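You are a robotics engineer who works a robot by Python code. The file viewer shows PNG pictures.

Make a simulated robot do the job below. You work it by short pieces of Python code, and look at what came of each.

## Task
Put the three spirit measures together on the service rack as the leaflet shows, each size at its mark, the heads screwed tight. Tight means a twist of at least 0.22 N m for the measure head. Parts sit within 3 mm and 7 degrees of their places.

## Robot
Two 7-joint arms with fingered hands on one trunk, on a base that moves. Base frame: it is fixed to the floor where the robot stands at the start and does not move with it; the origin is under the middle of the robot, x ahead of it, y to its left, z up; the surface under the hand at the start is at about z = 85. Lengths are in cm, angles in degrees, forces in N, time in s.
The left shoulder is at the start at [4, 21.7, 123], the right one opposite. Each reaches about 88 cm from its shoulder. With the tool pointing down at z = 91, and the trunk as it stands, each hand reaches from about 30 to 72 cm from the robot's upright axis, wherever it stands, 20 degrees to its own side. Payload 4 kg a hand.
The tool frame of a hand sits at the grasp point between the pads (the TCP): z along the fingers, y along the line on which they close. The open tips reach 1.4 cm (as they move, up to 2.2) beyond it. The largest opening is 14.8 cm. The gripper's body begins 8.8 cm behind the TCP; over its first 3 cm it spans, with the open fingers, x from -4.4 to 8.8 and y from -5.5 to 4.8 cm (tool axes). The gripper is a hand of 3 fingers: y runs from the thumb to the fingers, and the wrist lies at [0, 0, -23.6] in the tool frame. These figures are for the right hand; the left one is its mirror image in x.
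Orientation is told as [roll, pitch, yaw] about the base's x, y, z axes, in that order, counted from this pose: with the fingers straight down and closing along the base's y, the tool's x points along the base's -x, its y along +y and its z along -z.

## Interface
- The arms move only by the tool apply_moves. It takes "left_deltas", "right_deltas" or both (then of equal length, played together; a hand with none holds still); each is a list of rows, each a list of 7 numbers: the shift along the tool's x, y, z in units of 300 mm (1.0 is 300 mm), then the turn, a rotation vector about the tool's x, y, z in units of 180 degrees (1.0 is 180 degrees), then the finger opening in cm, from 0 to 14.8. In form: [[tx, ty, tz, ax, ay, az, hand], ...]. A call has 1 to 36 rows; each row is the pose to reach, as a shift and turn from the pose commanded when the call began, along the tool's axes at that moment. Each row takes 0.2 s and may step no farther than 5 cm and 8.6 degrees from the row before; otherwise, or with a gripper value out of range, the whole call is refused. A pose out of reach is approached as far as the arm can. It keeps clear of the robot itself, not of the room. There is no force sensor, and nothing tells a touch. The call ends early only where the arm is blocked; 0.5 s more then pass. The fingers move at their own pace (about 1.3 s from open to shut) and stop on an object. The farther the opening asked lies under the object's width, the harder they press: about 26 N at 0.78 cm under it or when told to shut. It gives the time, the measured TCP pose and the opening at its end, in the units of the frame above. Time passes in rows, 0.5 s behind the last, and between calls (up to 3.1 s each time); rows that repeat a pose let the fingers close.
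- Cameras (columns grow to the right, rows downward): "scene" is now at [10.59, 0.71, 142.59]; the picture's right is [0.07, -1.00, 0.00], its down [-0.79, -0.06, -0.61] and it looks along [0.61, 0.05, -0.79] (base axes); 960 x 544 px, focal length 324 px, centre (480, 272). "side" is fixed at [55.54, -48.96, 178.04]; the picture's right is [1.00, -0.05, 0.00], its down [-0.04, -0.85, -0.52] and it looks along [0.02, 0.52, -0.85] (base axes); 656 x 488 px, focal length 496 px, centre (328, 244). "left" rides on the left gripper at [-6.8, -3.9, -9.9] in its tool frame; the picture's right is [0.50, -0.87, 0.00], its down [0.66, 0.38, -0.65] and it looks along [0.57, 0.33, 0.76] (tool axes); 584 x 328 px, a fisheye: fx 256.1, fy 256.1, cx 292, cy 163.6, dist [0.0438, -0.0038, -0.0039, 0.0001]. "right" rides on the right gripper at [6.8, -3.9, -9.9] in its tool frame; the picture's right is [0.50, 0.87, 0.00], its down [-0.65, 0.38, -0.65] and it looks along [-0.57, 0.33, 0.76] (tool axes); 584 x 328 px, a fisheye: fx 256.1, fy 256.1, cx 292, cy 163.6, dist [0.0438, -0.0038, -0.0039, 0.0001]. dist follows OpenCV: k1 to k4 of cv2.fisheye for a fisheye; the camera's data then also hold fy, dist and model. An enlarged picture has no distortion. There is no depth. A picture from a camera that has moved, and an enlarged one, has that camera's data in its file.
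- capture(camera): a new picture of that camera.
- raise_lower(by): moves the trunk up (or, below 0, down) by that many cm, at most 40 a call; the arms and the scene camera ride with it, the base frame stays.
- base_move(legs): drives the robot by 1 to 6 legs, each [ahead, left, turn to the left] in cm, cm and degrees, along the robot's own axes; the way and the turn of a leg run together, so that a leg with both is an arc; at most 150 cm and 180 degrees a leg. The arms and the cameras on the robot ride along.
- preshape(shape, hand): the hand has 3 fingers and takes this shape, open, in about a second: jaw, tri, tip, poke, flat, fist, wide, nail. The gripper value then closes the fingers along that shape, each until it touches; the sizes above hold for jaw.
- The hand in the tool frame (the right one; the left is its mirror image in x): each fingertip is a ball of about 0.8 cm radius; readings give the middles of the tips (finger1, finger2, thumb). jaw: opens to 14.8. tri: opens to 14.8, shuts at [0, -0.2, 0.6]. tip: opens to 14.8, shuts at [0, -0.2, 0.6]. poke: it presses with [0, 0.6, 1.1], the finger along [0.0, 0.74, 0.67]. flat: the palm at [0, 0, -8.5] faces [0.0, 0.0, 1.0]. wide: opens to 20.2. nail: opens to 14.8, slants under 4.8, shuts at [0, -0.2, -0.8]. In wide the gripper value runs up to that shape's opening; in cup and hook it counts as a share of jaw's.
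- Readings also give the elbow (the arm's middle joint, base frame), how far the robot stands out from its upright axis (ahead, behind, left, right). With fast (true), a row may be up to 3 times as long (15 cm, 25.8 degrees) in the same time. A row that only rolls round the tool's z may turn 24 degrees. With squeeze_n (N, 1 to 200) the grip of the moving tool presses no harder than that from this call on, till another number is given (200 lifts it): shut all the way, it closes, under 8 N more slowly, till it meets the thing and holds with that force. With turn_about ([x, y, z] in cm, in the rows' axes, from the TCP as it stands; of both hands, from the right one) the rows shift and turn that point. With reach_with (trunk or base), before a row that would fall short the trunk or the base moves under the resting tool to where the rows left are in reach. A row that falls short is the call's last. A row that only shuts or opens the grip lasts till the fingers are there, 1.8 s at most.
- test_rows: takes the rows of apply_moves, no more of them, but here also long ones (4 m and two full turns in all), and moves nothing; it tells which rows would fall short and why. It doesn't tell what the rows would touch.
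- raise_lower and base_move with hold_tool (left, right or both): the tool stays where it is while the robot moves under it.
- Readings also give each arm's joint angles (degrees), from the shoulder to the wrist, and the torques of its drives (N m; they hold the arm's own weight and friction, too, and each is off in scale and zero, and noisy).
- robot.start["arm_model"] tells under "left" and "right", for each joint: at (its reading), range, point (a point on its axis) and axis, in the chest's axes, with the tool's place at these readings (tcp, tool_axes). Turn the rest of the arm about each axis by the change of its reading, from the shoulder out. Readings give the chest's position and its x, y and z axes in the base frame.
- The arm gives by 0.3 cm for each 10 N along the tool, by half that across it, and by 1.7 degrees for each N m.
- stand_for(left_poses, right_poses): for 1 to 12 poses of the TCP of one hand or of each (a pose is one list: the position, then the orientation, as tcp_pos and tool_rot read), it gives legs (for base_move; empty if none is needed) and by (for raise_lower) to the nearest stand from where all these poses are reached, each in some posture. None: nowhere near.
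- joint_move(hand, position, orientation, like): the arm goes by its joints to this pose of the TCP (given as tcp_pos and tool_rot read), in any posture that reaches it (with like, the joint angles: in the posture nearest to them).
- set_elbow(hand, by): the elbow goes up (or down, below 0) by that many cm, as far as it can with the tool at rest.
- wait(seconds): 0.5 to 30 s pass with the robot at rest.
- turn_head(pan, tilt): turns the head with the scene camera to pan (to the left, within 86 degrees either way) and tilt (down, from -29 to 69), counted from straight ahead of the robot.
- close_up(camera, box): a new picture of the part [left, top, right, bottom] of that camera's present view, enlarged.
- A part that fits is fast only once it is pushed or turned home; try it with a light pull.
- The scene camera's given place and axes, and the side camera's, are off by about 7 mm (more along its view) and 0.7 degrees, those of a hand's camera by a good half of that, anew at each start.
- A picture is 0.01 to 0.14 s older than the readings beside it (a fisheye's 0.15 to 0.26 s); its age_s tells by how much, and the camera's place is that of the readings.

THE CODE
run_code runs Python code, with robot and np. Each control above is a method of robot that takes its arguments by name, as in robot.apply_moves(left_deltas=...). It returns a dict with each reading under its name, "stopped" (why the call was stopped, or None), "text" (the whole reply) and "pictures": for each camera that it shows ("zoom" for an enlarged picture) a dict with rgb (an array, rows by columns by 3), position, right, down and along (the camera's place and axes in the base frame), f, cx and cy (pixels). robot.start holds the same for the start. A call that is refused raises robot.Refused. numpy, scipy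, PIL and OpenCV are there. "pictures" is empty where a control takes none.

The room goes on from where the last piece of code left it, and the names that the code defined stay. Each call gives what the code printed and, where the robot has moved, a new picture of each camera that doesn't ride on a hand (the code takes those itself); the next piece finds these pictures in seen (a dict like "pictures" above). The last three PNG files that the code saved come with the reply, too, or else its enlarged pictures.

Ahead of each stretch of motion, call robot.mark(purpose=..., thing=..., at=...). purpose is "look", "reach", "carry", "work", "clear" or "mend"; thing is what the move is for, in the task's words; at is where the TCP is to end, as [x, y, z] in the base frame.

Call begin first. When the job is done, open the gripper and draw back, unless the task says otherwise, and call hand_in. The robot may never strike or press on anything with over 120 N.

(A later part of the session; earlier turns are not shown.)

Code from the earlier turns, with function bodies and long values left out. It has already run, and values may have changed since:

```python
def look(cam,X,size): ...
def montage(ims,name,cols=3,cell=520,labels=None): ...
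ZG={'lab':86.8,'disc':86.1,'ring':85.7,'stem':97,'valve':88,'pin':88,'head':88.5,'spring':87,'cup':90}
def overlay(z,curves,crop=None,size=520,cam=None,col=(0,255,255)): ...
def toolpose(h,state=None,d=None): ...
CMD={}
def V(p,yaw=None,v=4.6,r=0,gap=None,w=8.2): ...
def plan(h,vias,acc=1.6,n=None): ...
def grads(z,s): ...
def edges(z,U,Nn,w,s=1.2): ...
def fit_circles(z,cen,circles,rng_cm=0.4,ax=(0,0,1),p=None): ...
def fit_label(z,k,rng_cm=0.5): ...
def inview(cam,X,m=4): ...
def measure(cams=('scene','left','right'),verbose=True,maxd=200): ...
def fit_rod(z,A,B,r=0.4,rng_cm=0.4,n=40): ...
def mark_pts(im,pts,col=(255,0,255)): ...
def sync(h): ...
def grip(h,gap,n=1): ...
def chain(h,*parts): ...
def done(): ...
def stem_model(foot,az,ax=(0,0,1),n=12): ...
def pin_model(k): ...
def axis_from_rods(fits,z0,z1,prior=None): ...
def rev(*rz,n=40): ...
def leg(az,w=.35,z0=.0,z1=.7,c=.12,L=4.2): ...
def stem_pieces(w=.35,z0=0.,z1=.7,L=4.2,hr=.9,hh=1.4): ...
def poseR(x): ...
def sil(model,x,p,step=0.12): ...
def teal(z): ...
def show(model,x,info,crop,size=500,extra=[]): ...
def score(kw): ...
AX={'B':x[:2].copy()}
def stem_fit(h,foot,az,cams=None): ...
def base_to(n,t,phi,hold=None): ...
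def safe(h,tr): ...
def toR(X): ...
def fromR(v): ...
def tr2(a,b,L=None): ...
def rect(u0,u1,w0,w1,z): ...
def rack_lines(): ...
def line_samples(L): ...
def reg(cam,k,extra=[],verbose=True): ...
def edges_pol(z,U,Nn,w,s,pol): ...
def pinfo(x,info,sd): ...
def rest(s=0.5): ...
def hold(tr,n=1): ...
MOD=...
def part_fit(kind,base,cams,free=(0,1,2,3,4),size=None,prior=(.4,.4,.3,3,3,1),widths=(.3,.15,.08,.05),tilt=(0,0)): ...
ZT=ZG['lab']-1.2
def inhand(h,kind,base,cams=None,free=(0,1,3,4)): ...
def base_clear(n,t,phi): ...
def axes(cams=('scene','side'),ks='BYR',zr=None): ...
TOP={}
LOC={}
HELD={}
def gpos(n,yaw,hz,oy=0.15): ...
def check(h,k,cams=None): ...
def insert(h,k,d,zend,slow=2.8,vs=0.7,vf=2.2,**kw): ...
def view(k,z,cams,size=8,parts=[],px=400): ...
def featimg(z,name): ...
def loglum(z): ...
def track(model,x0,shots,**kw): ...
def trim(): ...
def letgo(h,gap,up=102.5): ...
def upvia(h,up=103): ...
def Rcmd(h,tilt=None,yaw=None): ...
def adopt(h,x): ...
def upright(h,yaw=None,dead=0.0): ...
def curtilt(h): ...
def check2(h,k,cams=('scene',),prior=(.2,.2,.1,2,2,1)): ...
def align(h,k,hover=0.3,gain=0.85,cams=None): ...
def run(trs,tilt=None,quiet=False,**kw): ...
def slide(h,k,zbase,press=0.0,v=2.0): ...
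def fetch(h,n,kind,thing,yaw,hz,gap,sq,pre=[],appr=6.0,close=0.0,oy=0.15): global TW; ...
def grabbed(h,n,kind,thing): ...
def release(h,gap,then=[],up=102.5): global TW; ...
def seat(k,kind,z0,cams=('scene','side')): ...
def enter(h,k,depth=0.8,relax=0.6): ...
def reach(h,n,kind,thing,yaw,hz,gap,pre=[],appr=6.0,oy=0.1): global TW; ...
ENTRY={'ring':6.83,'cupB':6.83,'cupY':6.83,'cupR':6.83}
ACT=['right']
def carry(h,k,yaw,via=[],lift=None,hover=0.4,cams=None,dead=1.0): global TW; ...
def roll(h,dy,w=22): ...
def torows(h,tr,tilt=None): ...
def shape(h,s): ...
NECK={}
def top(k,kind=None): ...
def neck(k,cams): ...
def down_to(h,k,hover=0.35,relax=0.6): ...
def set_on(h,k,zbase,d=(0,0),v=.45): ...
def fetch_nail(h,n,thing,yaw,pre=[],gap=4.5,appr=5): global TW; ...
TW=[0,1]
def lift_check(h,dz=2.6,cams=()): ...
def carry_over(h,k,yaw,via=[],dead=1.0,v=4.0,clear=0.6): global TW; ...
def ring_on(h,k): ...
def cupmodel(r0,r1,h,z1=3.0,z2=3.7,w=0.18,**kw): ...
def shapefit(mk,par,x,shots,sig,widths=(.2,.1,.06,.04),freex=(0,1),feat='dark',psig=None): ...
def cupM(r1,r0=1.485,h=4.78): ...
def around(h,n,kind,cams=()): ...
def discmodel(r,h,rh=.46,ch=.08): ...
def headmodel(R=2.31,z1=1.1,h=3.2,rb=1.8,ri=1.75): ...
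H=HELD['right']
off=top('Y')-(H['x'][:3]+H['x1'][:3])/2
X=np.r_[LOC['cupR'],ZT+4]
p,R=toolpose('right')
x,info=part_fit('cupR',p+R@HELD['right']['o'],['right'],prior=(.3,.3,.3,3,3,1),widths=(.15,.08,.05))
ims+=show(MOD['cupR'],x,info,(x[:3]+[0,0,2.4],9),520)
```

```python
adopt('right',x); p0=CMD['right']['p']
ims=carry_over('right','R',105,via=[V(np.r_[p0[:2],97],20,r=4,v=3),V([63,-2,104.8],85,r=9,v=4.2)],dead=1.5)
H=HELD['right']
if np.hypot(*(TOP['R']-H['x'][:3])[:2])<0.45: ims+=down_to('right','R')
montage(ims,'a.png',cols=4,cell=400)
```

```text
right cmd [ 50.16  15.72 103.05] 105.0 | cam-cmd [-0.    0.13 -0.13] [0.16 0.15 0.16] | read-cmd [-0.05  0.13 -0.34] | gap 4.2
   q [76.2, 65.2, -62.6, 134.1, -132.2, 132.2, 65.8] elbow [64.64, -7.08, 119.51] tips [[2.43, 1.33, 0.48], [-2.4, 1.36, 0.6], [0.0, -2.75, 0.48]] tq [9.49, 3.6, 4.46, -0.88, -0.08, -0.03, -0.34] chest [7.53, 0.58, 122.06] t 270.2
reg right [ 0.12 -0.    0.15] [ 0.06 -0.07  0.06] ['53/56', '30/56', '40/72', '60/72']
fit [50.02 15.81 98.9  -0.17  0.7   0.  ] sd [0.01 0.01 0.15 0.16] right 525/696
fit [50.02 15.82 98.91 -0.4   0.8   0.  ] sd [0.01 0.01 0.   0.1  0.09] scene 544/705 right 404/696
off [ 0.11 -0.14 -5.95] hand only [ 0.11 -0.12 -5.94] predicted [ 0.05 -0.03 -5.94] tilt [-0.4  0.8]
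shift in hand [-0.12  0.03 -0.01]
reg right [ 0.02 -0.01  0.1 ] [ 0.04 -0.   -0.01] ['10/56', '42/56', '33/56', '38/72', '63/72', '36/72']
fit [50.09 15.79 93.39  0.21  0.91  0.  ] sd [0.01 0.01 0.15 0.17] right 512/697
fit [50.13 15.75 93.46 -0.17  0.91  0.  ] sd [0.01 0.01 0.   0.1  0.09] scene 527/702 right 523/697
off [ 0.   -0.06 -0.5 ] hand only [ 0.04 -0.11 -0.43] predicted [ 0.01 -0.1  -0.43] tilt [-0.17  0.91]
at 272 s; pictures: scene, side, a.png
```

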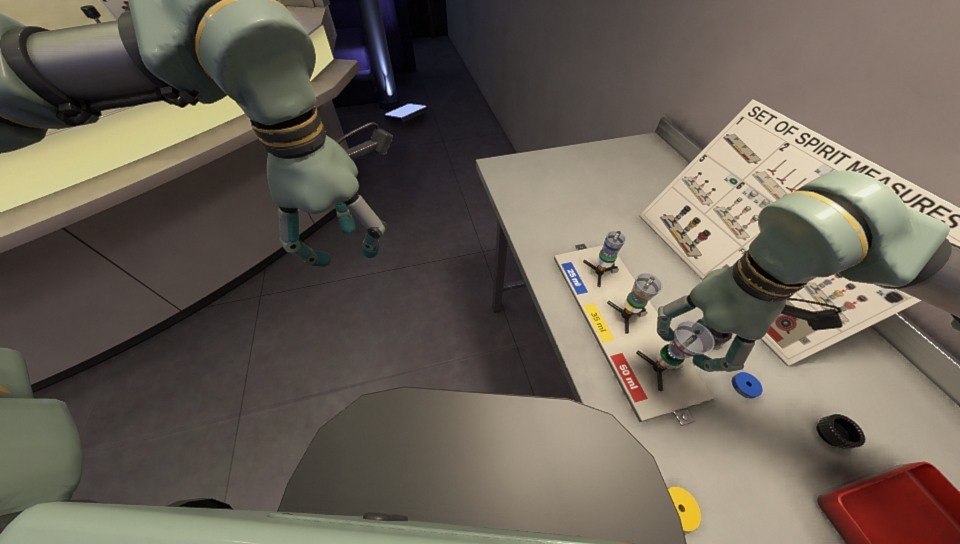

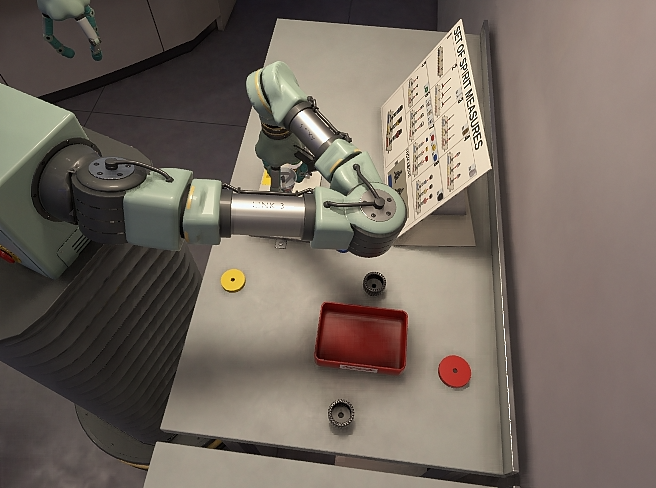

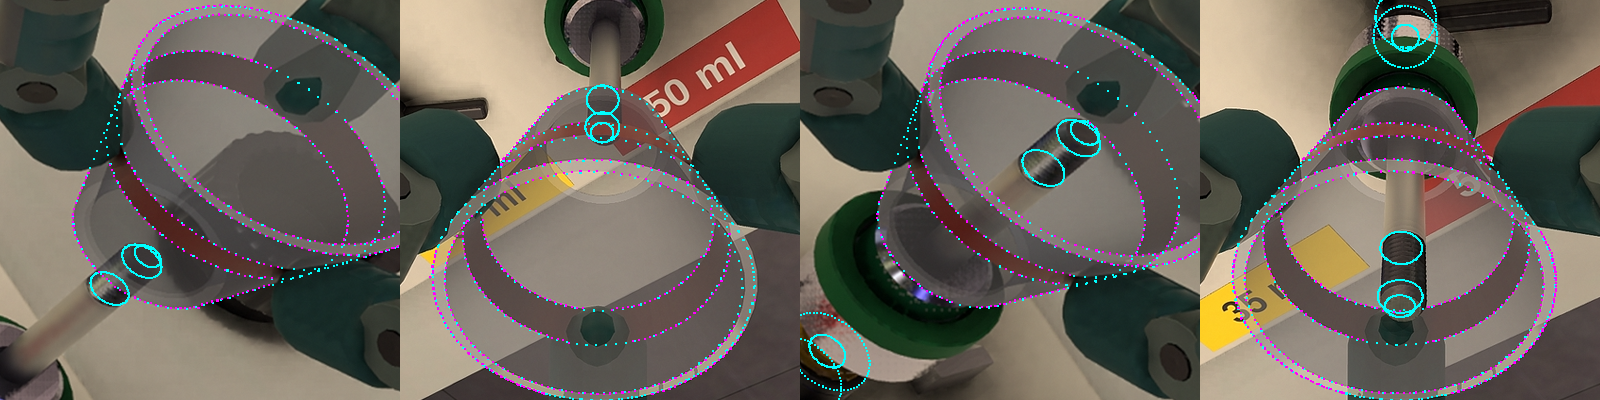

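```python
H=HELD['right']; off=top('R')-(H['x'][:3]+H['x1'][:3])/2
ims=set_on('right','R',5.88,off[:2]*0.6,v=.4)
ims+=seat('R','ring',5.23,('scene','right'))
montage(ims,'a.png',cols=4,cell=400)
```

```text
right cmd [50.25 15.67 95.88] 105.0 | cam-cmd [0.01 0.02 0.17] [0.12 0.13 0.02] | read-cmd [-0.08  0.12  0.14] | gap 4.23
   q [64.9, 66.0, -64.8, 134.5, -137.7, 121.9, 69.7] elbow [63.97, -8.19, 116.12] tips [[2.47, 1.32, 0.5], [-2.38, 1.31, 0.48], [0.0, -2.75, 0.48]] tq [8.65, 5.47, 3.39, 0.42, -0.19, 0.0, -0.26] chest [7.5, 0.56, 122.06] t 273.2
reg right [0.05 0.03 0.03] [-0.03  0.02  0.1 ] ['11/56', '38/56', '37/56', '37/72', '62/72', '22/72']
fit [50.08 15.82 92.07  0.14  0.99  0.  ] sd [0.01 0.01 0.15 0.16] right 530/697
fit [50.12 15.78 92.13 -0.05  0.87  0.  ] sd [0.01 0.01 0.   0.09 0.09] scene 547/701 right 542/697
off [ 0.01 -0.09  0.83] hand only [ 0.05 -0.14  0.89] predicted [ 0.03 -0.13  0.89] tilt [-0.05  0.87]
base over rack 6.001847584523375 5.943212219887101 hand short by 0.09487567918966988
fit [50.07 15.78 91.31 -0.16  2.08  0.  ] sd [0.01 0.01 0.01 1.02 0.94] scene 87/171 right 92/159
SEAT R ring z 5.18 xy off [-0.05  0.08] tilt [-0.16  2.08]
at 273 s; pictures: scene, side, a.png
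```

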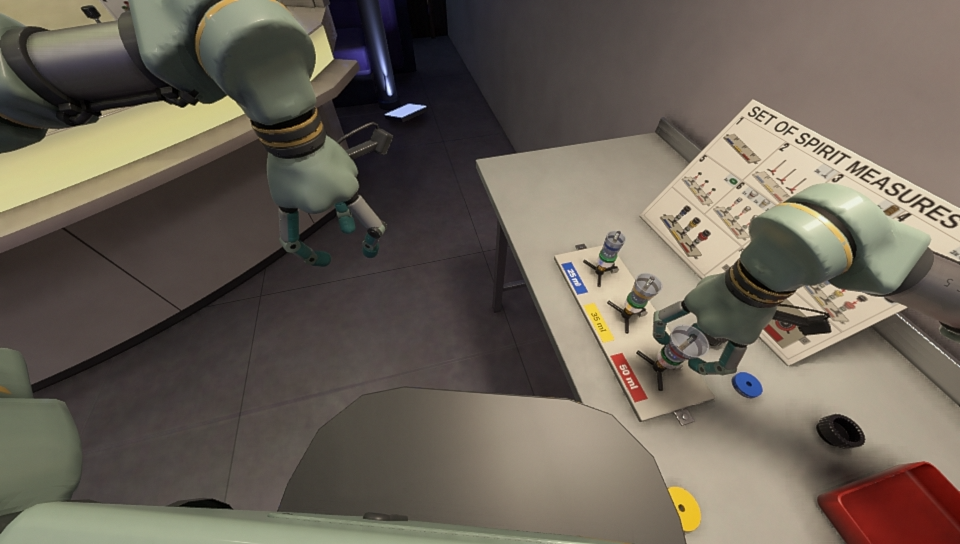

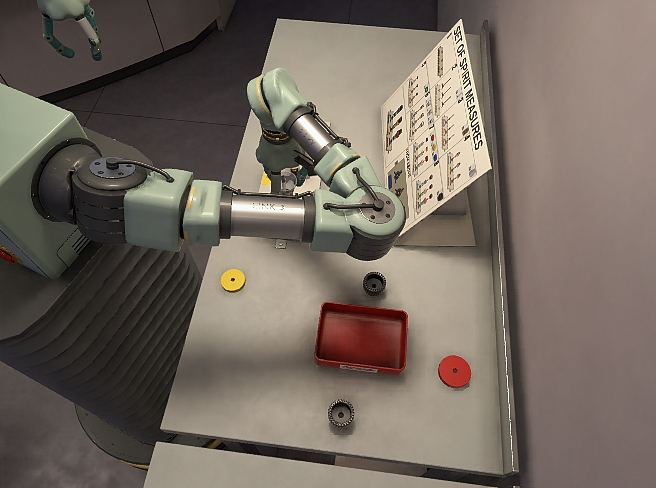

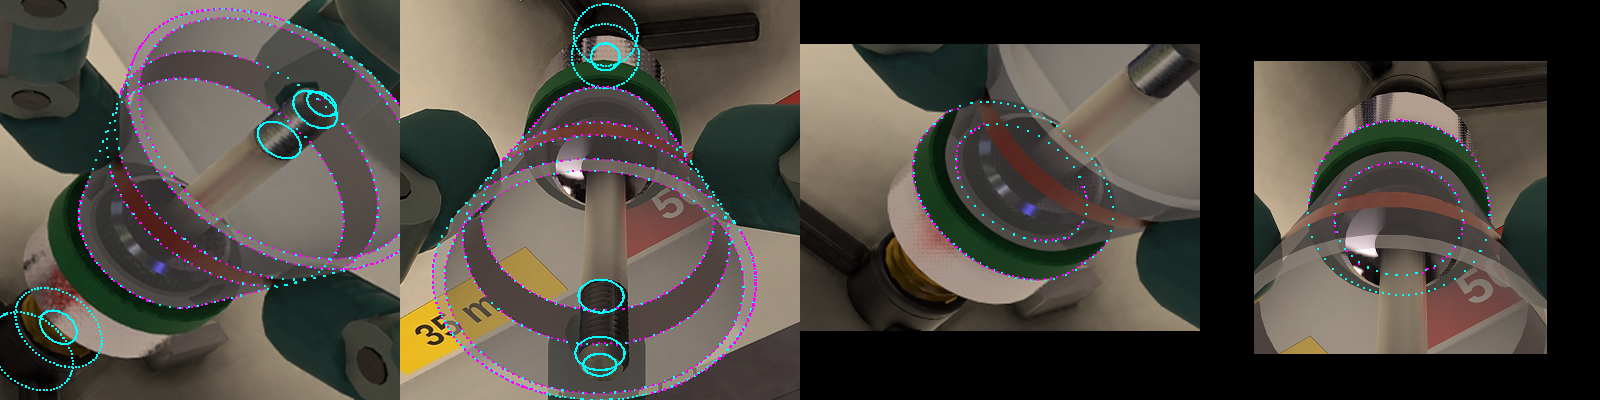

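```python
letgo('right',7.0,103)
reach('right','discR','discR','50 ml lid',35,1.32,7.4,pre=[V(np.r_[CMD['right']['p'][:2],103.5],105,r=3,v=4,gap=7.0),V([63,-2,100.5],70,r=8,gap=7.4)],appr=6.0,oy=0.1)
p,R=toolpose('right'); x,info=part_fit('discR',np.r_[LOC['discR'],ZT],['right'],free=(0,1,2),widths=(.35,.2,.1,.06)); print('in tool',R.T@(x[:3]-p))
ims=show(MOD['discR'],x,info,(x[:3]+[0,0,.5],12),400); X=np.r_[LOC['discR'],ZT+2]; ims+=[overlay(look(c,X,24),[],crop=(X,22)) for c in ('side',)]
ims+=seat('R','cupR',5.93,('scene','side'))
montage(ims,'a.png',cols=4,cell=400)
```

```text
right cmd [ 81.48 -22.57  86.29] 35.0 | cam-cmd [ 0.28 -0.18  0.22] [-0.2   0.08  0.05] | read-cmd [0.26 0.   0.16] | gap 7.39
   q [69.0, 102.2, -104.2, 67.5, -90.3, 70.6, 56.0] elbow [57.53, -28.47, 123.12] tips [[3.95, 2.15, 0.63], [-3.91, 2.17, 0.59], [-0.04, -4.59, 0.51]] tq [-0.09, 7.96, 2.78, -2.39, -0.17, -0.09, -0.3] chest [7.41, 0.48, 121.98] t 279.2
fit [ 81.45 -22.46  85.01   0.     0.     0.  ] sd [0.01 0.01 0.02] right 195/204
in tool [0.08 0.42 1.49]
fit [50.14 15.79 92.06 -0.02 -0.01  0.  ] sd [0.01 0.01 0.   0.09 0.09] scene 655/700 side 635/685
SEAT R cupR z 5.93 xy off [0.03 0.1 ] tilt [-0.02 -0.01]
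at 279 s; pictures: scene, side, a.png
```

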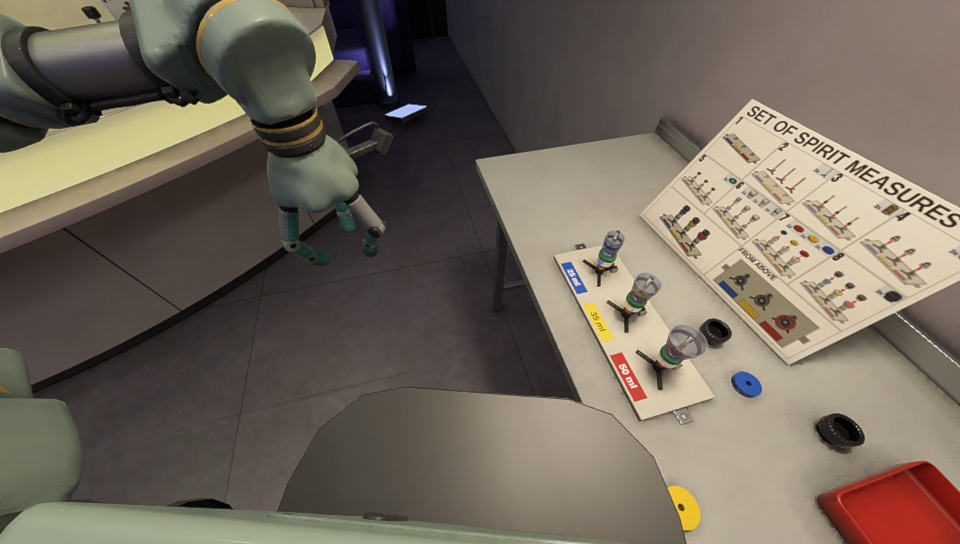

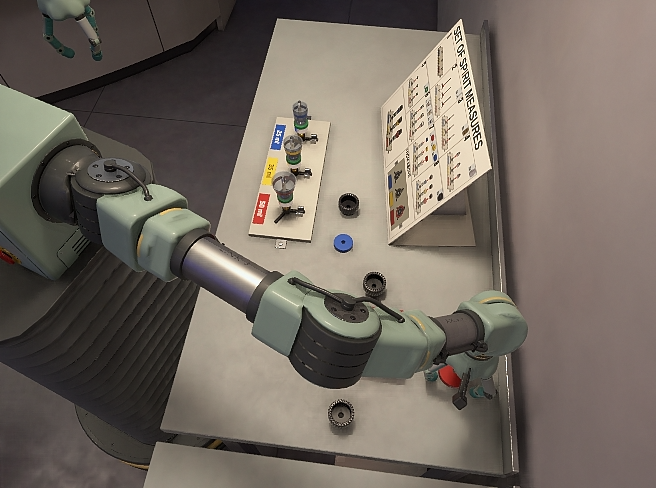

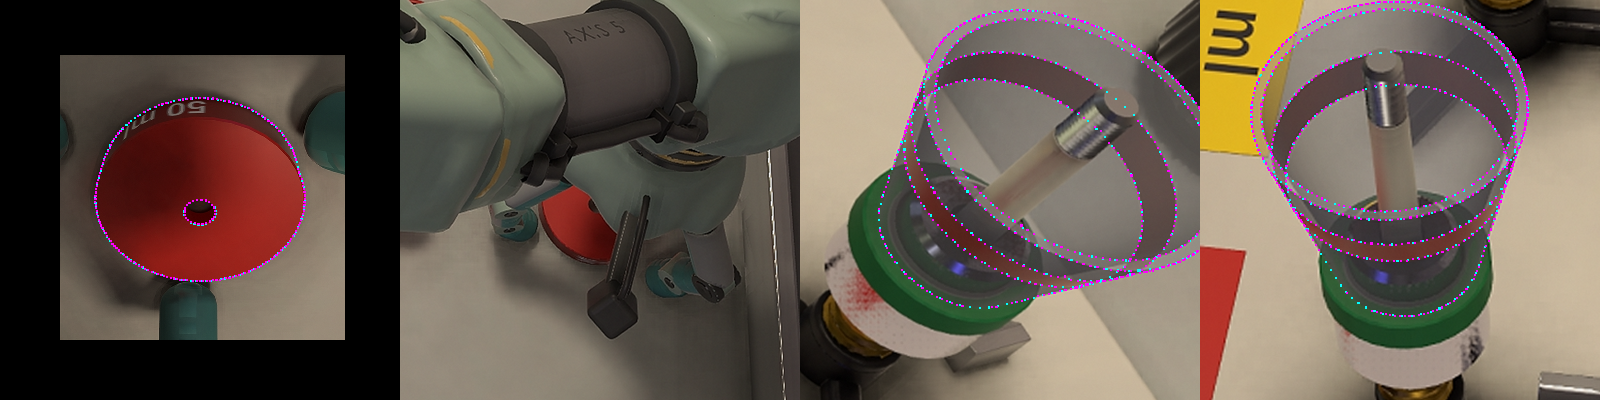

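```python
def nudge_grip(h,o,want,sq):
    p0=CMD[h]['p'].copy(); d=Rcmd(h)@(np.array(o)-want); print('nudge',d)
    robot.mark(purpose='reach',thing=THING[0],at=(p0+d).tolist())
    return run({h:chain(h,[V(p0+d,v=.35)],('hold',1),0.0)},squeeze_n=sq)
THING=['50 ml lid']
r=nudge_grip('right',R.T@(x[:3]-p),np.array([0,.05,1.28]),12)
p,R=toolpose('right'); x,info=part_fit('discR',p+R@np.array([0,.05,1.38]),['right'],prior=(.3,.3,.2,3,3,1),widths=(.25,.12,.06,.04)); print('in tool',R.T@(x[:3]-p))
HELD['right']=dict(kind='discR',thing='50 ml lid',n='discR'); adopt('right',x)
ims=show(MOD['discR'],x,info,(x[:3]+[0,0,.5],11),600); X=np.r_[LOC['discR'],ZT+1]; ims+=[overlay(look(c,X,16),[],crop=(X,14),size=600) for c in ('side',)]
montage(ims,'a.png',cols=2,cell=600)
```

```text
nudge [-0.28  0.26 -0.21]
right cmd [ 81.2  -22.32  86.07] 35.0 | cam-cmd [ 0.22 -0.14  0.37] [-0.15 -0.2  -0.  ] | read-cmd [ 0.13 -0.02  0.4 ] | gap 5.58
   q [68.9, 102.5, -104.1, 68.7, -90.4, 70.0, 57.2] elbow [57.1, -28.75, 123.22] tips [[3.36, 1.92, 0.53], [-3.34, 1.93, 0.63], [-0.03, -3.4, 0.6]] tq [-0.99, 6.23, 0.61, -1.34, -0.27, -0.13, -0.28] chest [7.4, 0.51, 122.11] t 281.0
fit [ 81.25 -22.08  84.95   0.16  -0.44   0.  ] sd [0.01 0.02 0.02 0.44 0.41] right 162/204
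in tool [-0.07  0.41  1.49]
at 281 s; pictures: scene, side, a.png
```

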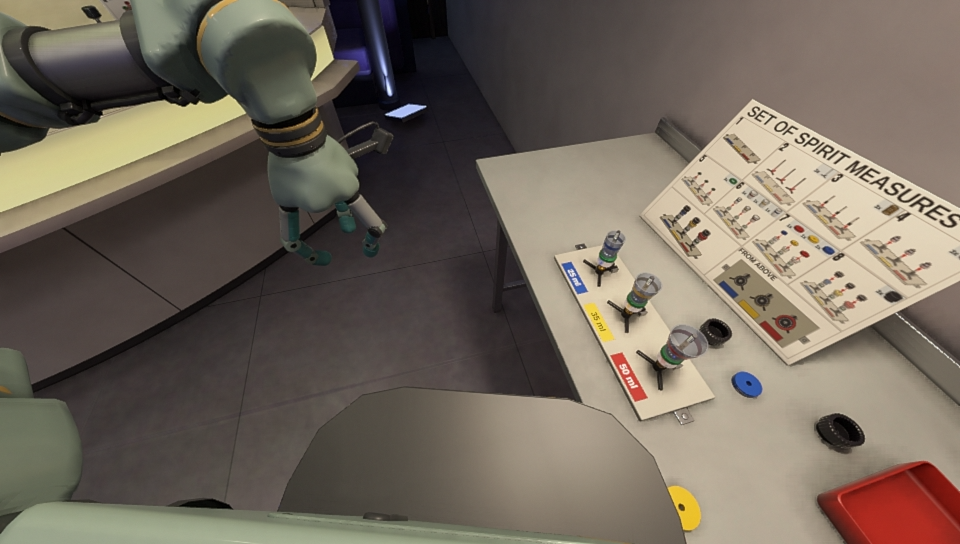

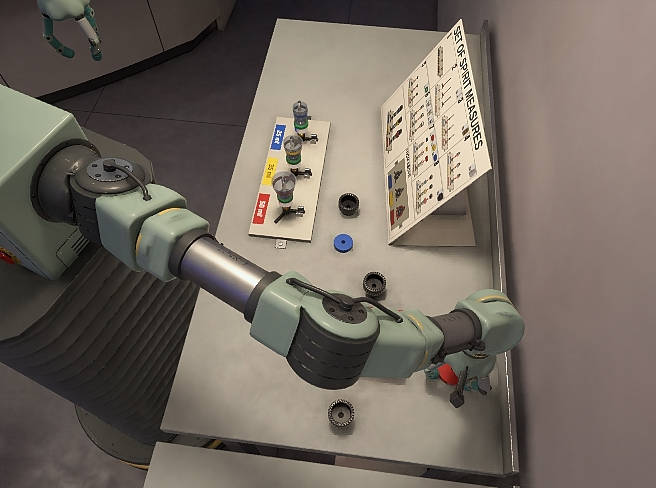

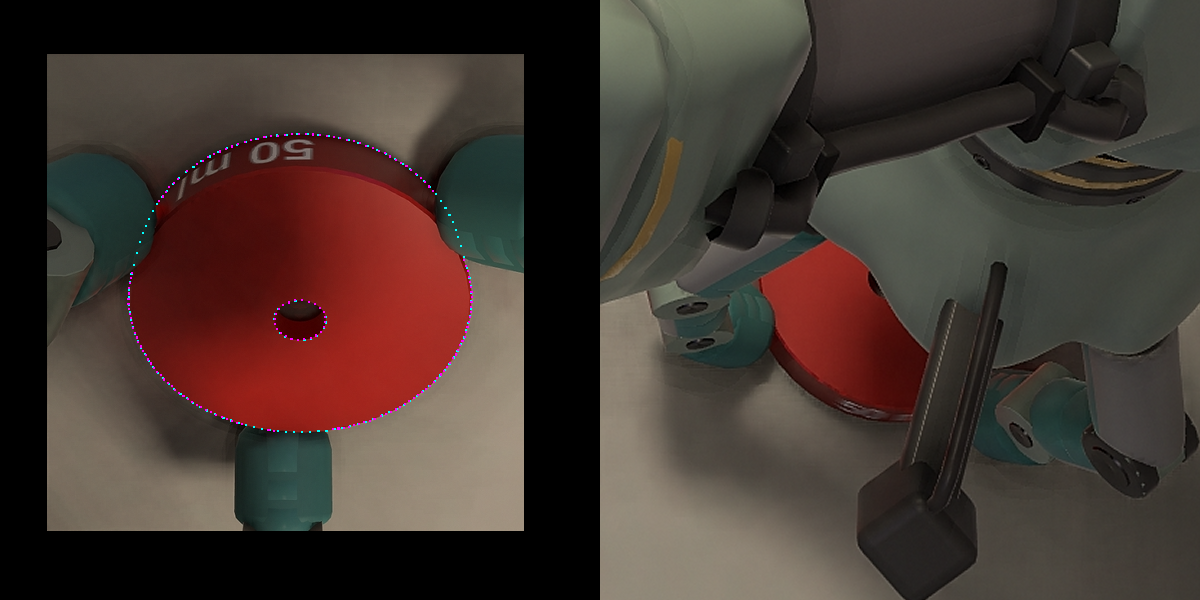

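```python
o0=HELD['right']['o'].copy()
ims=lift_check('right',dz=2.4); print('slip',HELD['right']['o']-o0)
p,R=toolpose('right'); X=p+R@HELD['right']['o']+[0,0,.5]; ims=[overlay(look(c,X,12),[],crop=(X,11),size=600) for c in ('right','side')]
montage(ims,'a.png',cols=2,cell=600)
```

```text
right cmd [ 81.42 -22.46  88.84] 35.0 | cam-cmd [ 0.05 -0.12 -0.3 ] [-0.24 -0.   -0.1 ] | read-cmd [ 0.14  0.05 -0.27] | gap 5.36
   q [67.4, 104.3, -99.0, 70.7, -94.1, 74.1, 57.2] elbow [56.59, -29.38, 124.09] tips [[3.06, 1.69, 0.48], [-3.18, 1.79, 0.55], [-0.05, -3.14, 0.45]] tq [-0.38, 8.93, 4.12, -1.88, -0.13, 0.06, -0.35] chest [7.61, 0.4, 122.13] t 282.3
fit [ 81.29 -22.21  87.08   0.25  -0.12   0.  ] sd [0.01 0.02 0.03 0.44 0.42] right 154/204
in hand [-0.05  0.41  1.46] [ 0.25 -0.12]
slip [ 0.01 -0.   -0.03]
at 282 s; pictures: scene, side, a.png
```

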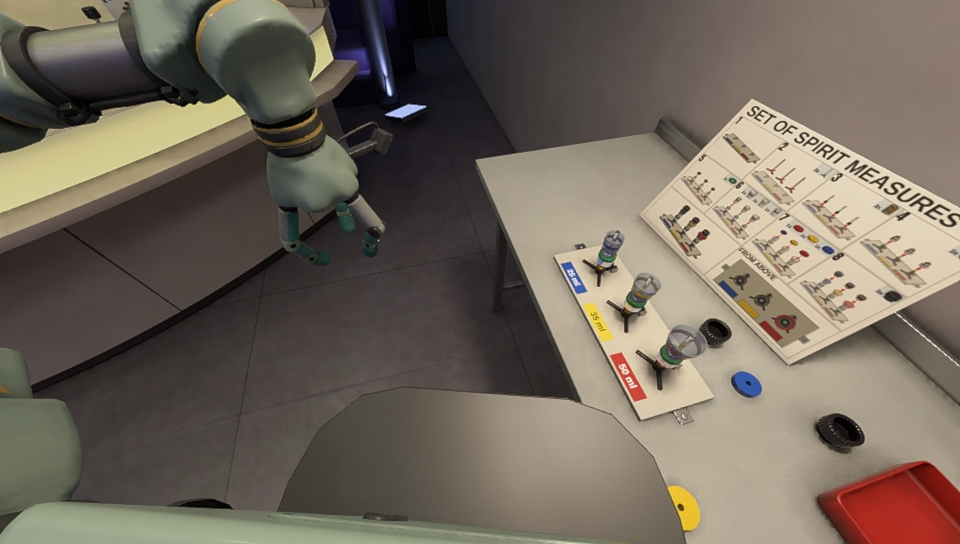

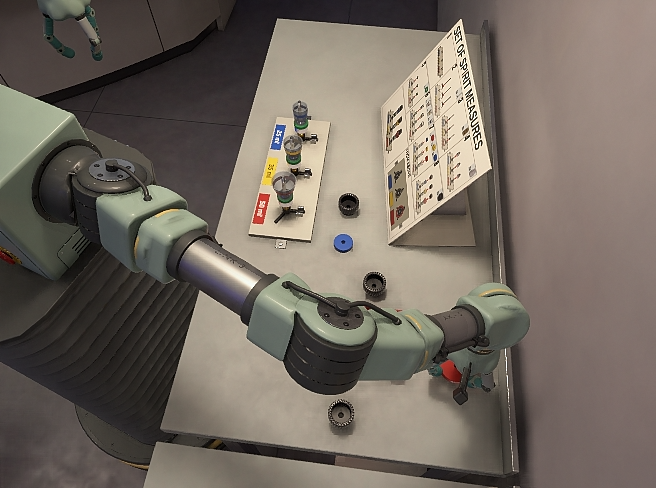

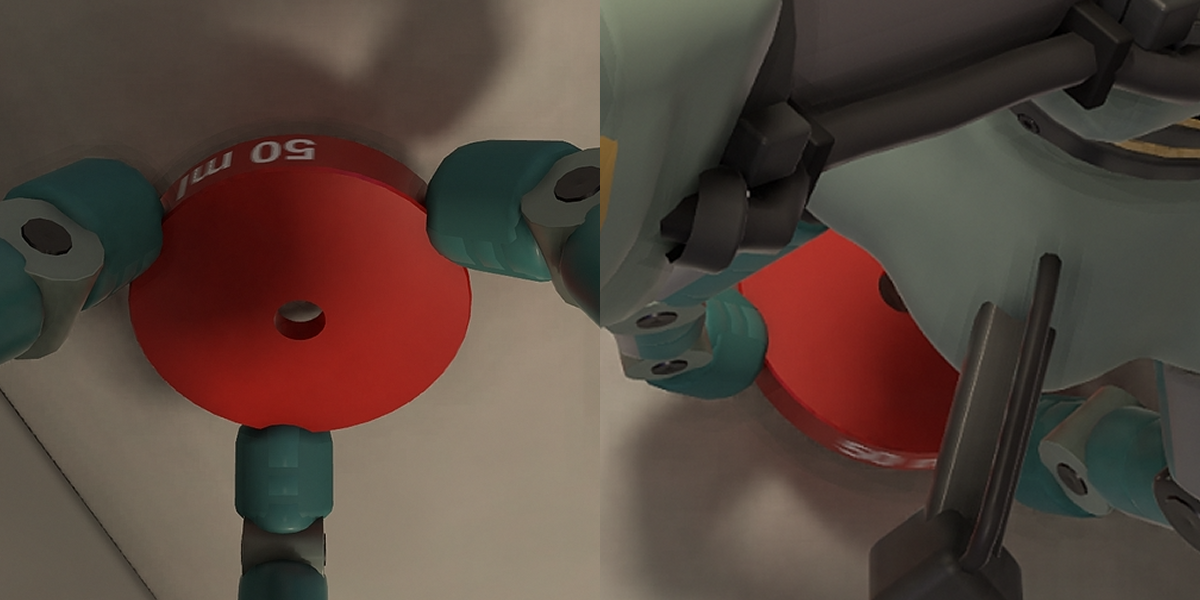

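```python
def tipmodel(): return dict(p=[rev((.4,-1.55),(.4,-.12),(.28,0),n=32)],c=[(.28,0)],h=0,teal=True)
MOD['tip']=tipmodel()
def tipfit(k,cams=('scene','side'),free=(0,1),upd=True):
    X=TOP[k].copy(); sh=[look(c,X-[0,0,.7],3.2) for c in cams if inview(c,X)]
    x,info,sd=track(MOD['tip'],[*X,0,0,0],sh,free=free,prior=(.2,.2,.1,1,1,1),widths=(.15,.08,.05,.03),zr=(-1.4,.1)); pinfo(x,info,sd); print(k,'tip moved',x[:3]-X)
    if upd: TOP[k]=x[:3].copy()
    return show(MOD['tip'],x,info,(X-[0,0,.7],3),300)
reg('scene','Y'); reg('side','Y'); ims=[]
for k in 'BYR': ims+=tipfit(k,free=(0,1,2),upd=False)
montage(ims,'a.png',cols=6,cell=260)
p,R=toolpose('right'); x,info=part_fit('discR',p+R@HELD['right']['o'],['right'],prior=(.3,.3,.2,3,3,1),widths=(.12,.06,.04)); print('in tool',R.T@(x[:3]-p))
```

```text
reg scene [-0.    0.04 -0.  ] [ 0.03 -0.   -0.  ] ['35/56', '33/56', '26/56', '72/72', '72/72', '72/72']
reg side [-0.    0.    0.02] [-0.   -0.01  0.  ] ['50/56', '51/56', '43/56', '72/72', '70/72', '72/72']
fit [53.99 37.27 98.54  0.    0.    0.  ] sd [0.01 0.02 0.02] scene 56/58 side 57/58
B tip moved [-0.01  0.   -0.  ]
fit [52.08 26.45 98.53  0.    0.    0.  ] sd [0.01 0.01 0.02] scene 50/56 side 51/54
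Y tip moved [-0.01 -0.03 -0.  ]
fit [50.11 15.66 98.53  0.    0.    0.  ] sd [0.01 0.01 0.02] scene 54/54 side 52/54
R tip moved [-0.   -0.02 -0.01]
fit [ 81.29 -22.21  87.08   0.25  -0.11   0.  ] sd [0.01 0.02 0.03 0.44 0.42] right 156/204
in tool [-0.05  0.41  1.46]
at 282 s; pictures: a.png
```

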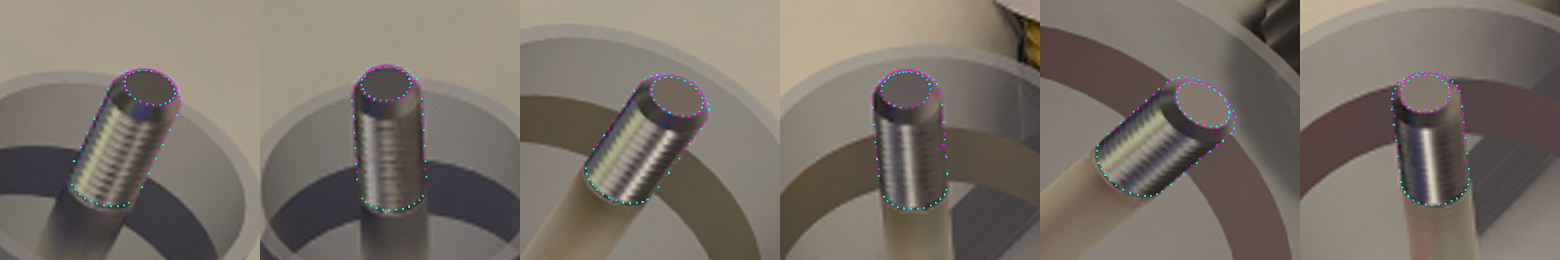

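```python
def top(k,kind=None):
    kind=kind or HELD[ACT[0]]['kind']
    if kind in ENTRY: return np.r_[NECK.get(k,AX[k]),ZG['lab']+ENTRY[kind]]
    if kind.startswith('disc'): return TOP[k]-[0,0,.68]
    return TOP[k].copy()
def carry_lid(h,k,yaw,via,dead=1.0):
    global TW
    ACT[0]=h; H=HELD[h]; p0=sync(h); t=upright(h,yaw,dead); oo=Rcmd(h,t,yaw)@H['o']; tgt=top(k)+[0,0,.45]-oo
    tr=hold(plan(h,via+[V(tgt+[0,0,2.9],yaw,r=1.5,v=3.8),V(tgt,v=.9)],acc=1.0),2); TW=[.2,.8]
    s=robot.test_rows(**{h+'_deltas':torows(h,tr[:36],t)})['text']
    if 'short' in s: TW=[0,1]; print(s); raise RuntimeError('short')
    robot.mark(purpose='carry',thing=H['thing'],at=tgt.tolist())
    r=run({h:tr},tilt=t); TW=[0,1]
    if r[h+'_finger_gap']<2: print('LOST'); raise RuntimeError('lost')
    o0=H['o'].copy(); ims=check(h,k); adopt(h,H['x']); print('shift in hand',H['o']-o0); return ims
TOP['Y']=np.array([52.08,26.46,98.54]); TOP['R']=np.array([50.11,15.67,98.54])
p0=CMD['right']['p']
ims=carry_lid('right','R',105,[V(np.r_[p0[:2],95.5],35,r=4,v=2.5),V([63,-2,102.3],85,r=9,v=3.8)],dead=1.0)
montage(ims,'a.png',cols=2,cell=600)
```

```text
right cmd [50.52 15.72 99.77] 105.0 | cam-cmd [-0.04  0.29 -0.1 ] [-0.12  0.14 -0.28] | read-cmd [-0.1   0.2  -0.27] | gap 5.32
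   q [65.3, 64.4, -57.0, 134.4, -139.1, 132.4, 64.5] elbow [64.28, -7.34, 116.15] tips [[3.06, 1.69, 0.48], [-3.18, 1.79, 0.55], [-0.05, -3.14, 0.45]] tq [9.61, 4.58, 4.13, 0.31, -0.14, -0.02, -0.24] chest [7.56, 0.67, 122.48] t 287.4
reg right [0.03 0.06 0.09] [ 0.08 -0.03  0.01] ['0/56', '54/56', '33/56', '27/72', '21/72']
fit [50.04 15.89 98.18 -0.07  0.43  0.  ] sd [0.01 0.01 0.36 0.35] right 148/204
fit [49.98 15.96 98.13 -0.77 -0.34  0.  ] sd [0.01 0.01 0.01 0.28 0.22] scene 147/205 right 104/204
off [ 0.13 -0.29 -0.27] hand only [ 0.07 -0.22 -0.32] predicted [ 0.09 -0.2  -0.32] tilt [-0.77 -0.34]
shift in hand [-0.09  0.02  0.05]
at 287 s; pictures: scene, side, a.png
```

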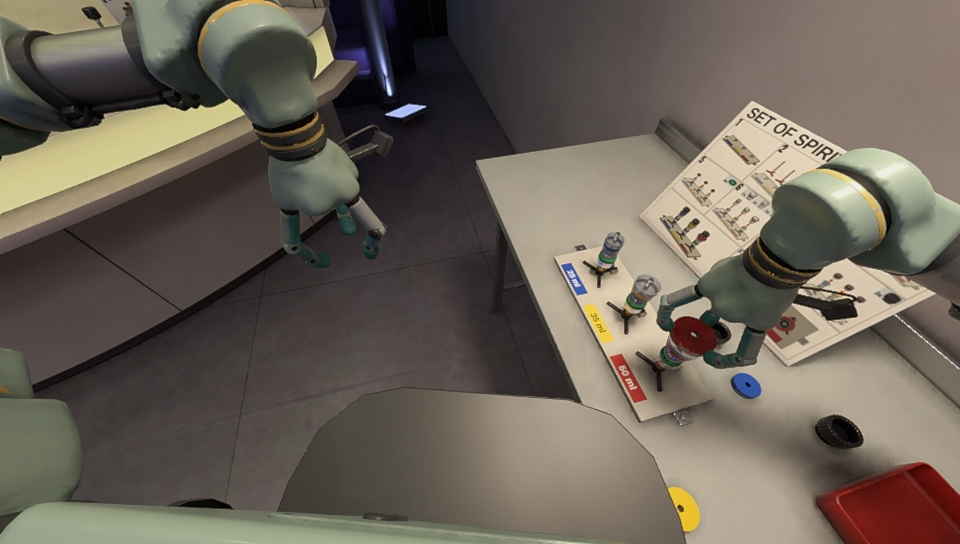

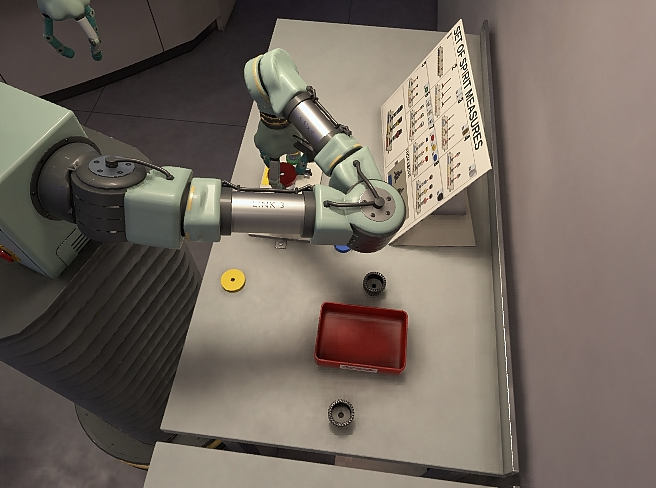

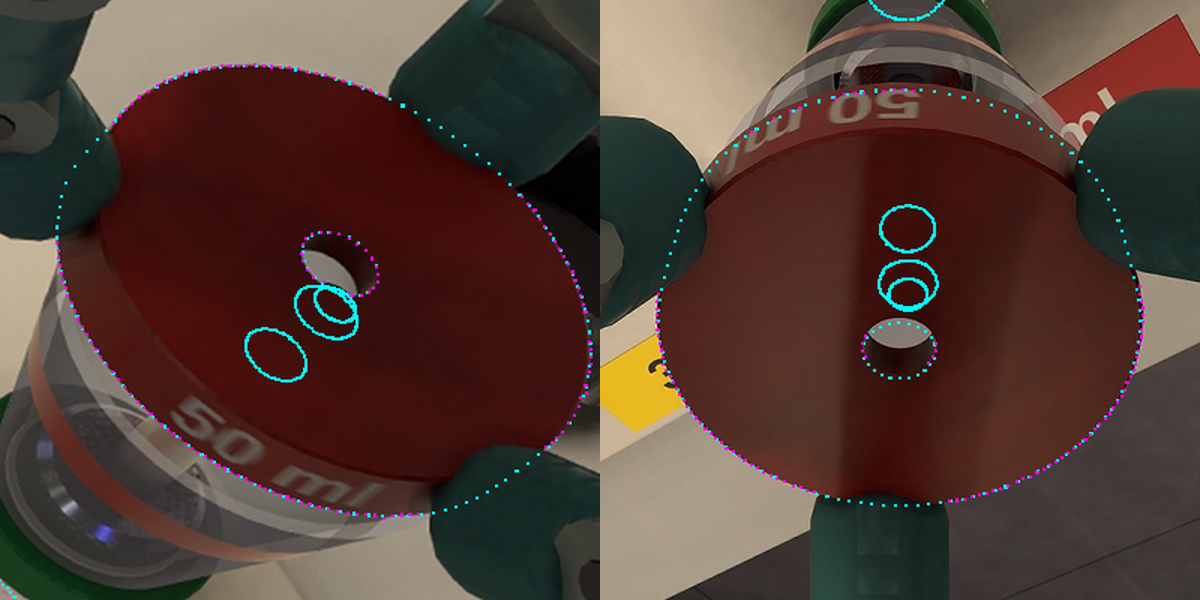

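```python
H=HELD['right']; ims=[]
for cams in (['right'],['scene'],['side'],['right','scene']):
    x,info=part_fit('discR',H['x1'][:3],cams,prior=(.2,.2,.15,1.5,1.5,1),widths=(.2,.12,.06,.04)); print(cams,'off',top('R')-x[:3]); ims+=show(MOD['discR'],x,info,(x[:3]+[0,0,.5],8),520)
montage(ims,'a.png')
```

```text
fit [50.04 15.89 98.18 -0.14  0.37  0.  ] sd [0.02 0.02 0.03 0.44 0.42] right 150/204
['right'] off [ 0.07 -0.22 -0.32]
fit [49.98 15.96 98.12 -0.64 -0.42  0.  ] sd [0.08 0.02 0.09 0.4  0.39] scene 152/205
['scene'] off [ 0.13 -0.29 -0.26]
fit [50.02 15.91 98.15 -0.21  0.06  0.  ] sd [0.01 0.11 0.13 0.39 0.59] side 128/190
['side'] off [ 0.09 -0.24 -0.29]
fit [49.97 15.96 98.13 -0.85 -0.38  0.  ] sd [0.01 0.01 0.01 0.29 0.22] right 109/205 scene 150/205
['right', 'scene'] off [ 0.14 -0.29 -0.27]
at 287 s; pictures: a.png
```

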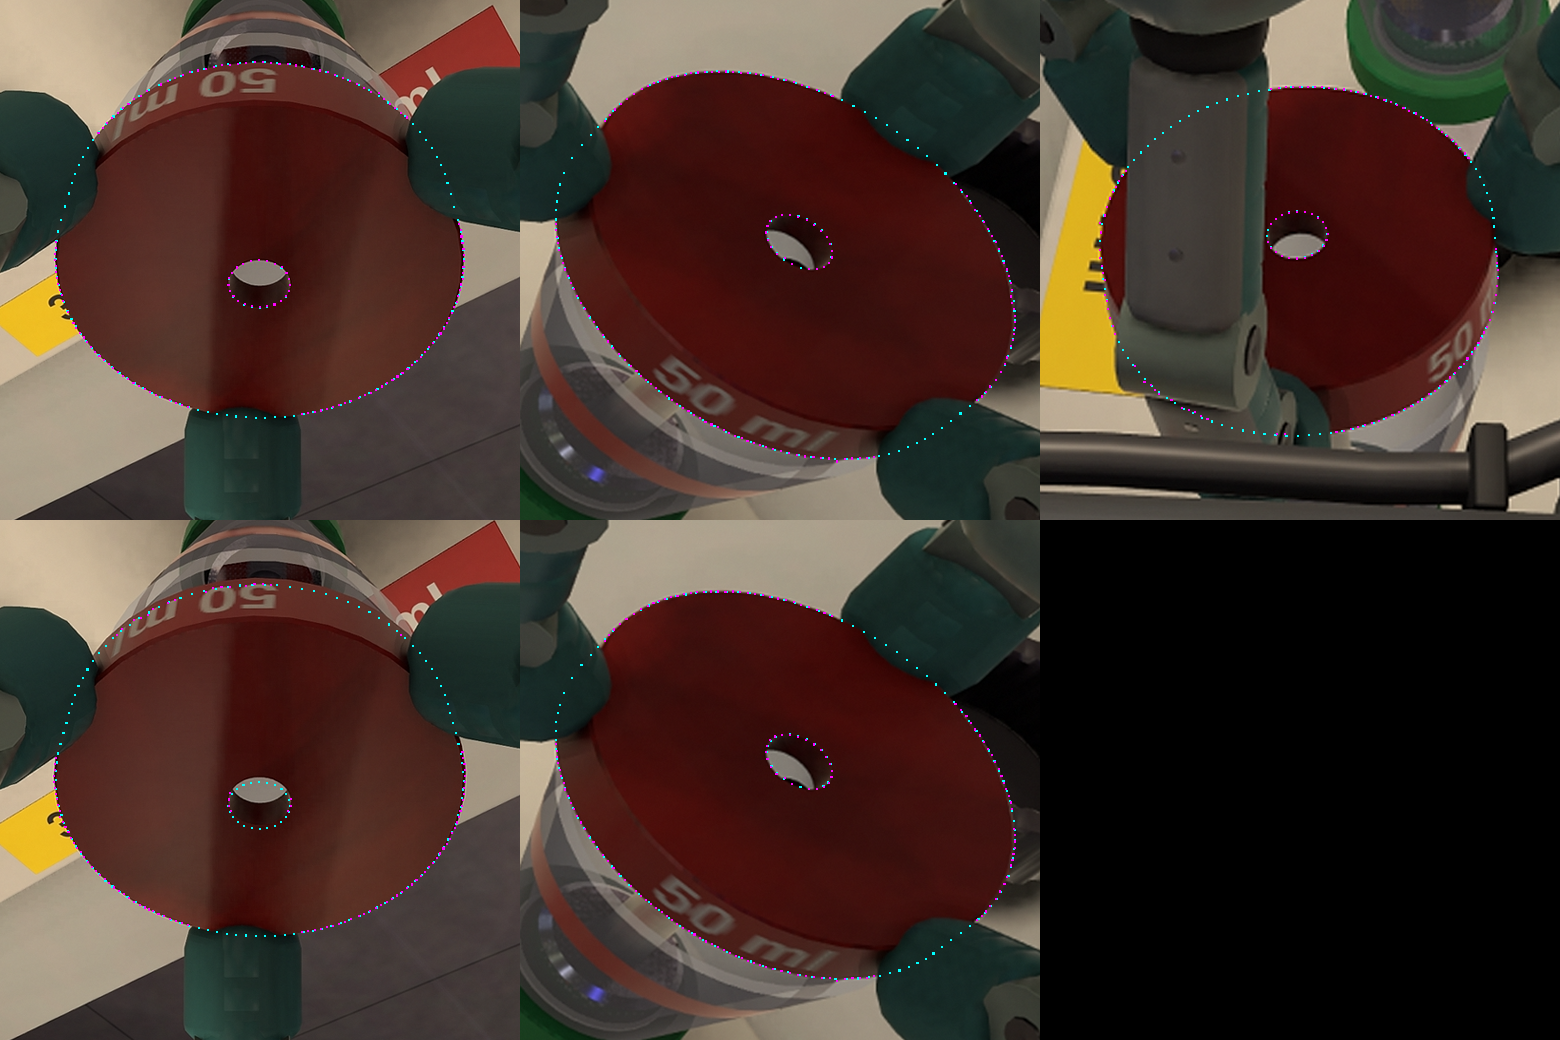

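```python
def check3(h,k,cams=('scene','side'),size=8):
    reg(h,k,verbose=False); reg('scene',k,verbose=False); H=HELD[h]; p,R=toolpose(h); m=MOD[H['kind']]
    x1,i1=part_fit(H['kind'],p+R@H['o'],[h],prior=(.25,.25,.12,2,2,1),widths=(.25,.12,.06,.04),tilt=curtilt(h)); xs=[x1]; ims=show(m,x1,i1,(x1[:3]+[0,0,m['h']/2],size),400)
    for c in cams:
        if not inview(c,x1[:3]): continue
        try: x,info=part_fit(H['kind'],x1[:3],[c],free=(0,1),prior=(.2,.2,.1,2,2,1),widths=(.15,.08,.05),tilt=x1[3:5])
        except Exception as e: print(c,e); continue
        ims+=show(m,x,info,(x[:3]+[0,0,m['h']/2],size),400)
        if info[0]['n']>.42*info[0]['of']: xs.append(x)
    x=np.mean(xs,0); H['x']=x; H['x1']=x1; print('off',top(k)-x[:3],'spread',np.ptp(np.array(xs)[:,:2],axis=0),len(xs),'tilt',x[3:5],'in hand',R.T@(x1[:3]-p)); H['o']=R.T@(x1[:3]-p); H['a']=R.T@poseR(x1)[:,2]
    return ims
def centre(h,k,hover=0.12,relax=0.5,off=None):
    H=HELD[h]; err=toolpose(h)[0]-CMD[h]['p']; p0=sync(h); off=top(k)-H['x'][:3] if off is None else np.array(off)
    tg=p0+off+[0,0,hover]+relax*np.clip(err,-.25,.25); print('err',err,'move',tg-p0)
    robot.mark(purpose='carry',thing=H['thing'],at=tg.tolist())
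    run({h:hold(plan(h,[V(tg,v=.3)],n=2),2)},quiet=True); return check3(h,k)
adopt('right',HELD['right']['x1'])
ims=centre('right','R',hover=0.2,off=[.09,-.24,-.30]); montage(ims,'a.png')
```

```text
err [-0.09  0.2  -0.13] move [ 0.04 -0.14 -0.16]
fit [50.05 15.78 98.02 -0.1   0.44  0.  ] sd [0.02 0.02 0.03 0.45 0.43] right 150/204
fit [50.   15.8  98.02 -0.1   0.44  0.  ] sd [0.01 0.01] scene 141/204
fit [50.02 15.8  98.02 -0.1   0.44  0.  ] sd [0.01 0.01] side 128/190
off [ 0.09 -0.12 -0.16] spread [0.04 0.02] 3 tilt [-0.1   0.44] in hand [-0.08  0.38  1.46]
at 288 s; pictures: scene, side, a.png
```

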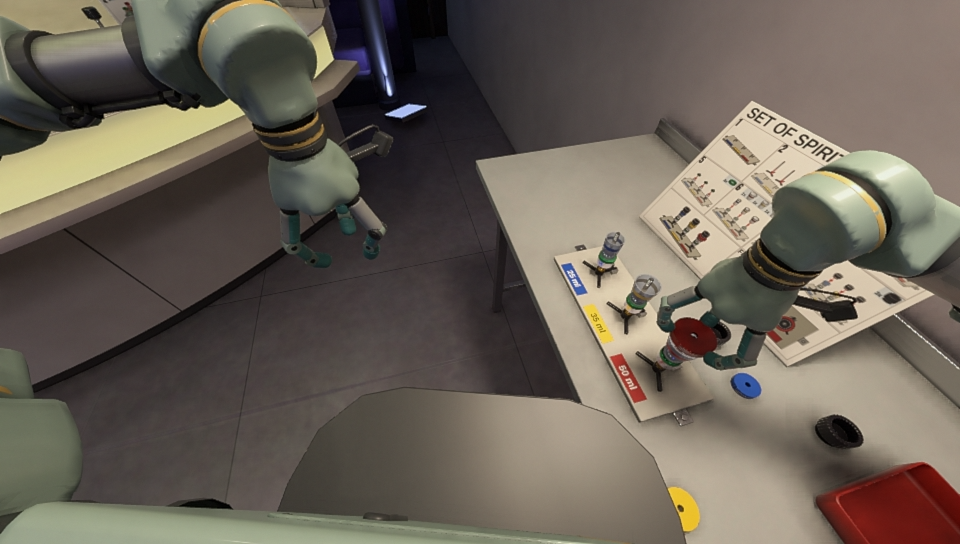

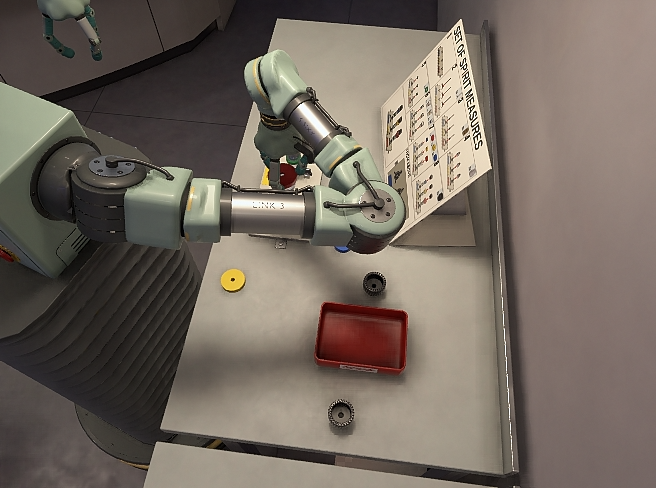

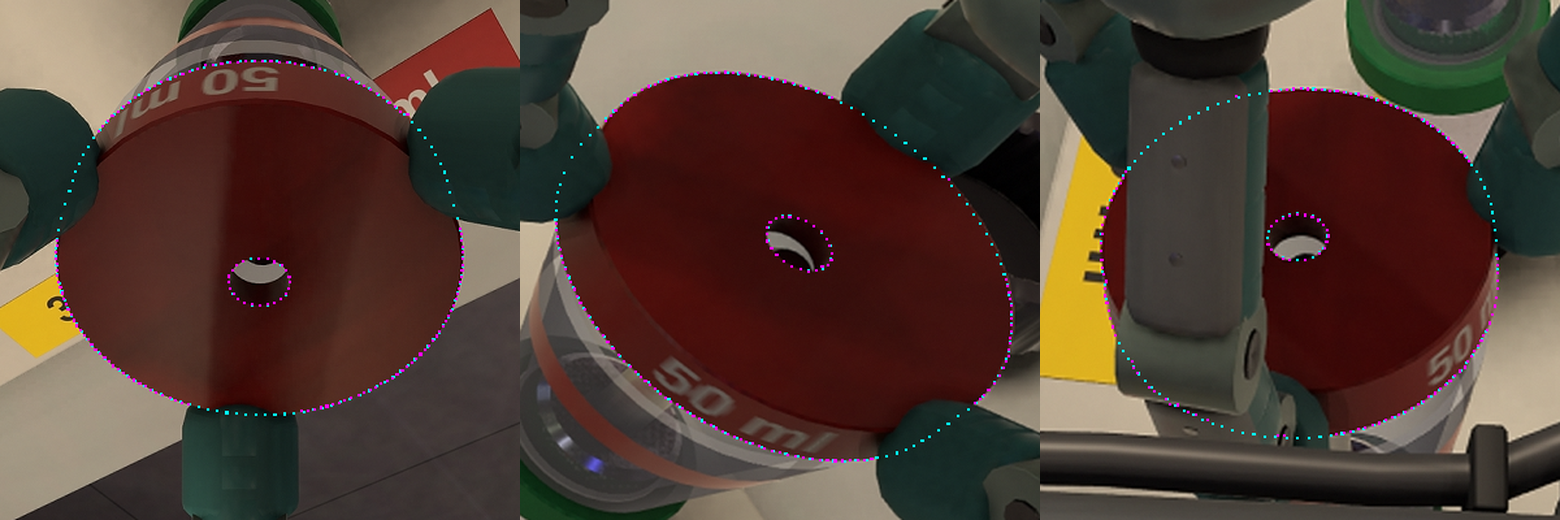

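```python
def thread_on(h,k,depth=0.6,gain=.9,v=.3):
    H=HELD[h]; p0=sync(h); off=top(k)-H['x'][:3]; d=np.r_[gain*off[:2],0]; tg=p0+d+[0,0,off[2]-depth]; o0=H['o'].copy()
    robot.mark(purpose='carry',thing=H['thing'],at=tg.tolist())
    run({h:hold(plan(h,[V(p0+d+[0,0,min(-.03,off[2]*.4)],v=0.3,r=0.03),V(tg,v=v)]),2)},quiet=True)
    ims=check3(h,k); print('slip',H['o']-o0,'base over rack',H['x'][2]-ZG['lab'],'hand short by',toolpose(h)[0][2]-tg[2]); return ims
ims=thread_on('right','R'); montage(ims,'a.png')
```

```text
fit [50.12 15.56 97.28 -0.17  0.43  0.  ] sd [0.02 0.02 0.03 0.46 0.45] right 149/204
fit [50.06 15.56 97.28 -0.17  0.43  0.  ] sd [0.01 0.01] scene 146/206
fit [50.12 15.52 97.28 -0.17  0.43  0.  ] sd [0.01 0.01] side 123/192
off [0.01 0.12 0.58] spread [0.06 0.04] 3 tilt [-0.17  0.43] in hand [-0.08  0.38  1.45]
slip [ 0.   -0.   -0.01] base over rack 11.147638117137546 hand short by 0.011162920434671264
at 290 s; pictures: scene, side, a.png
```

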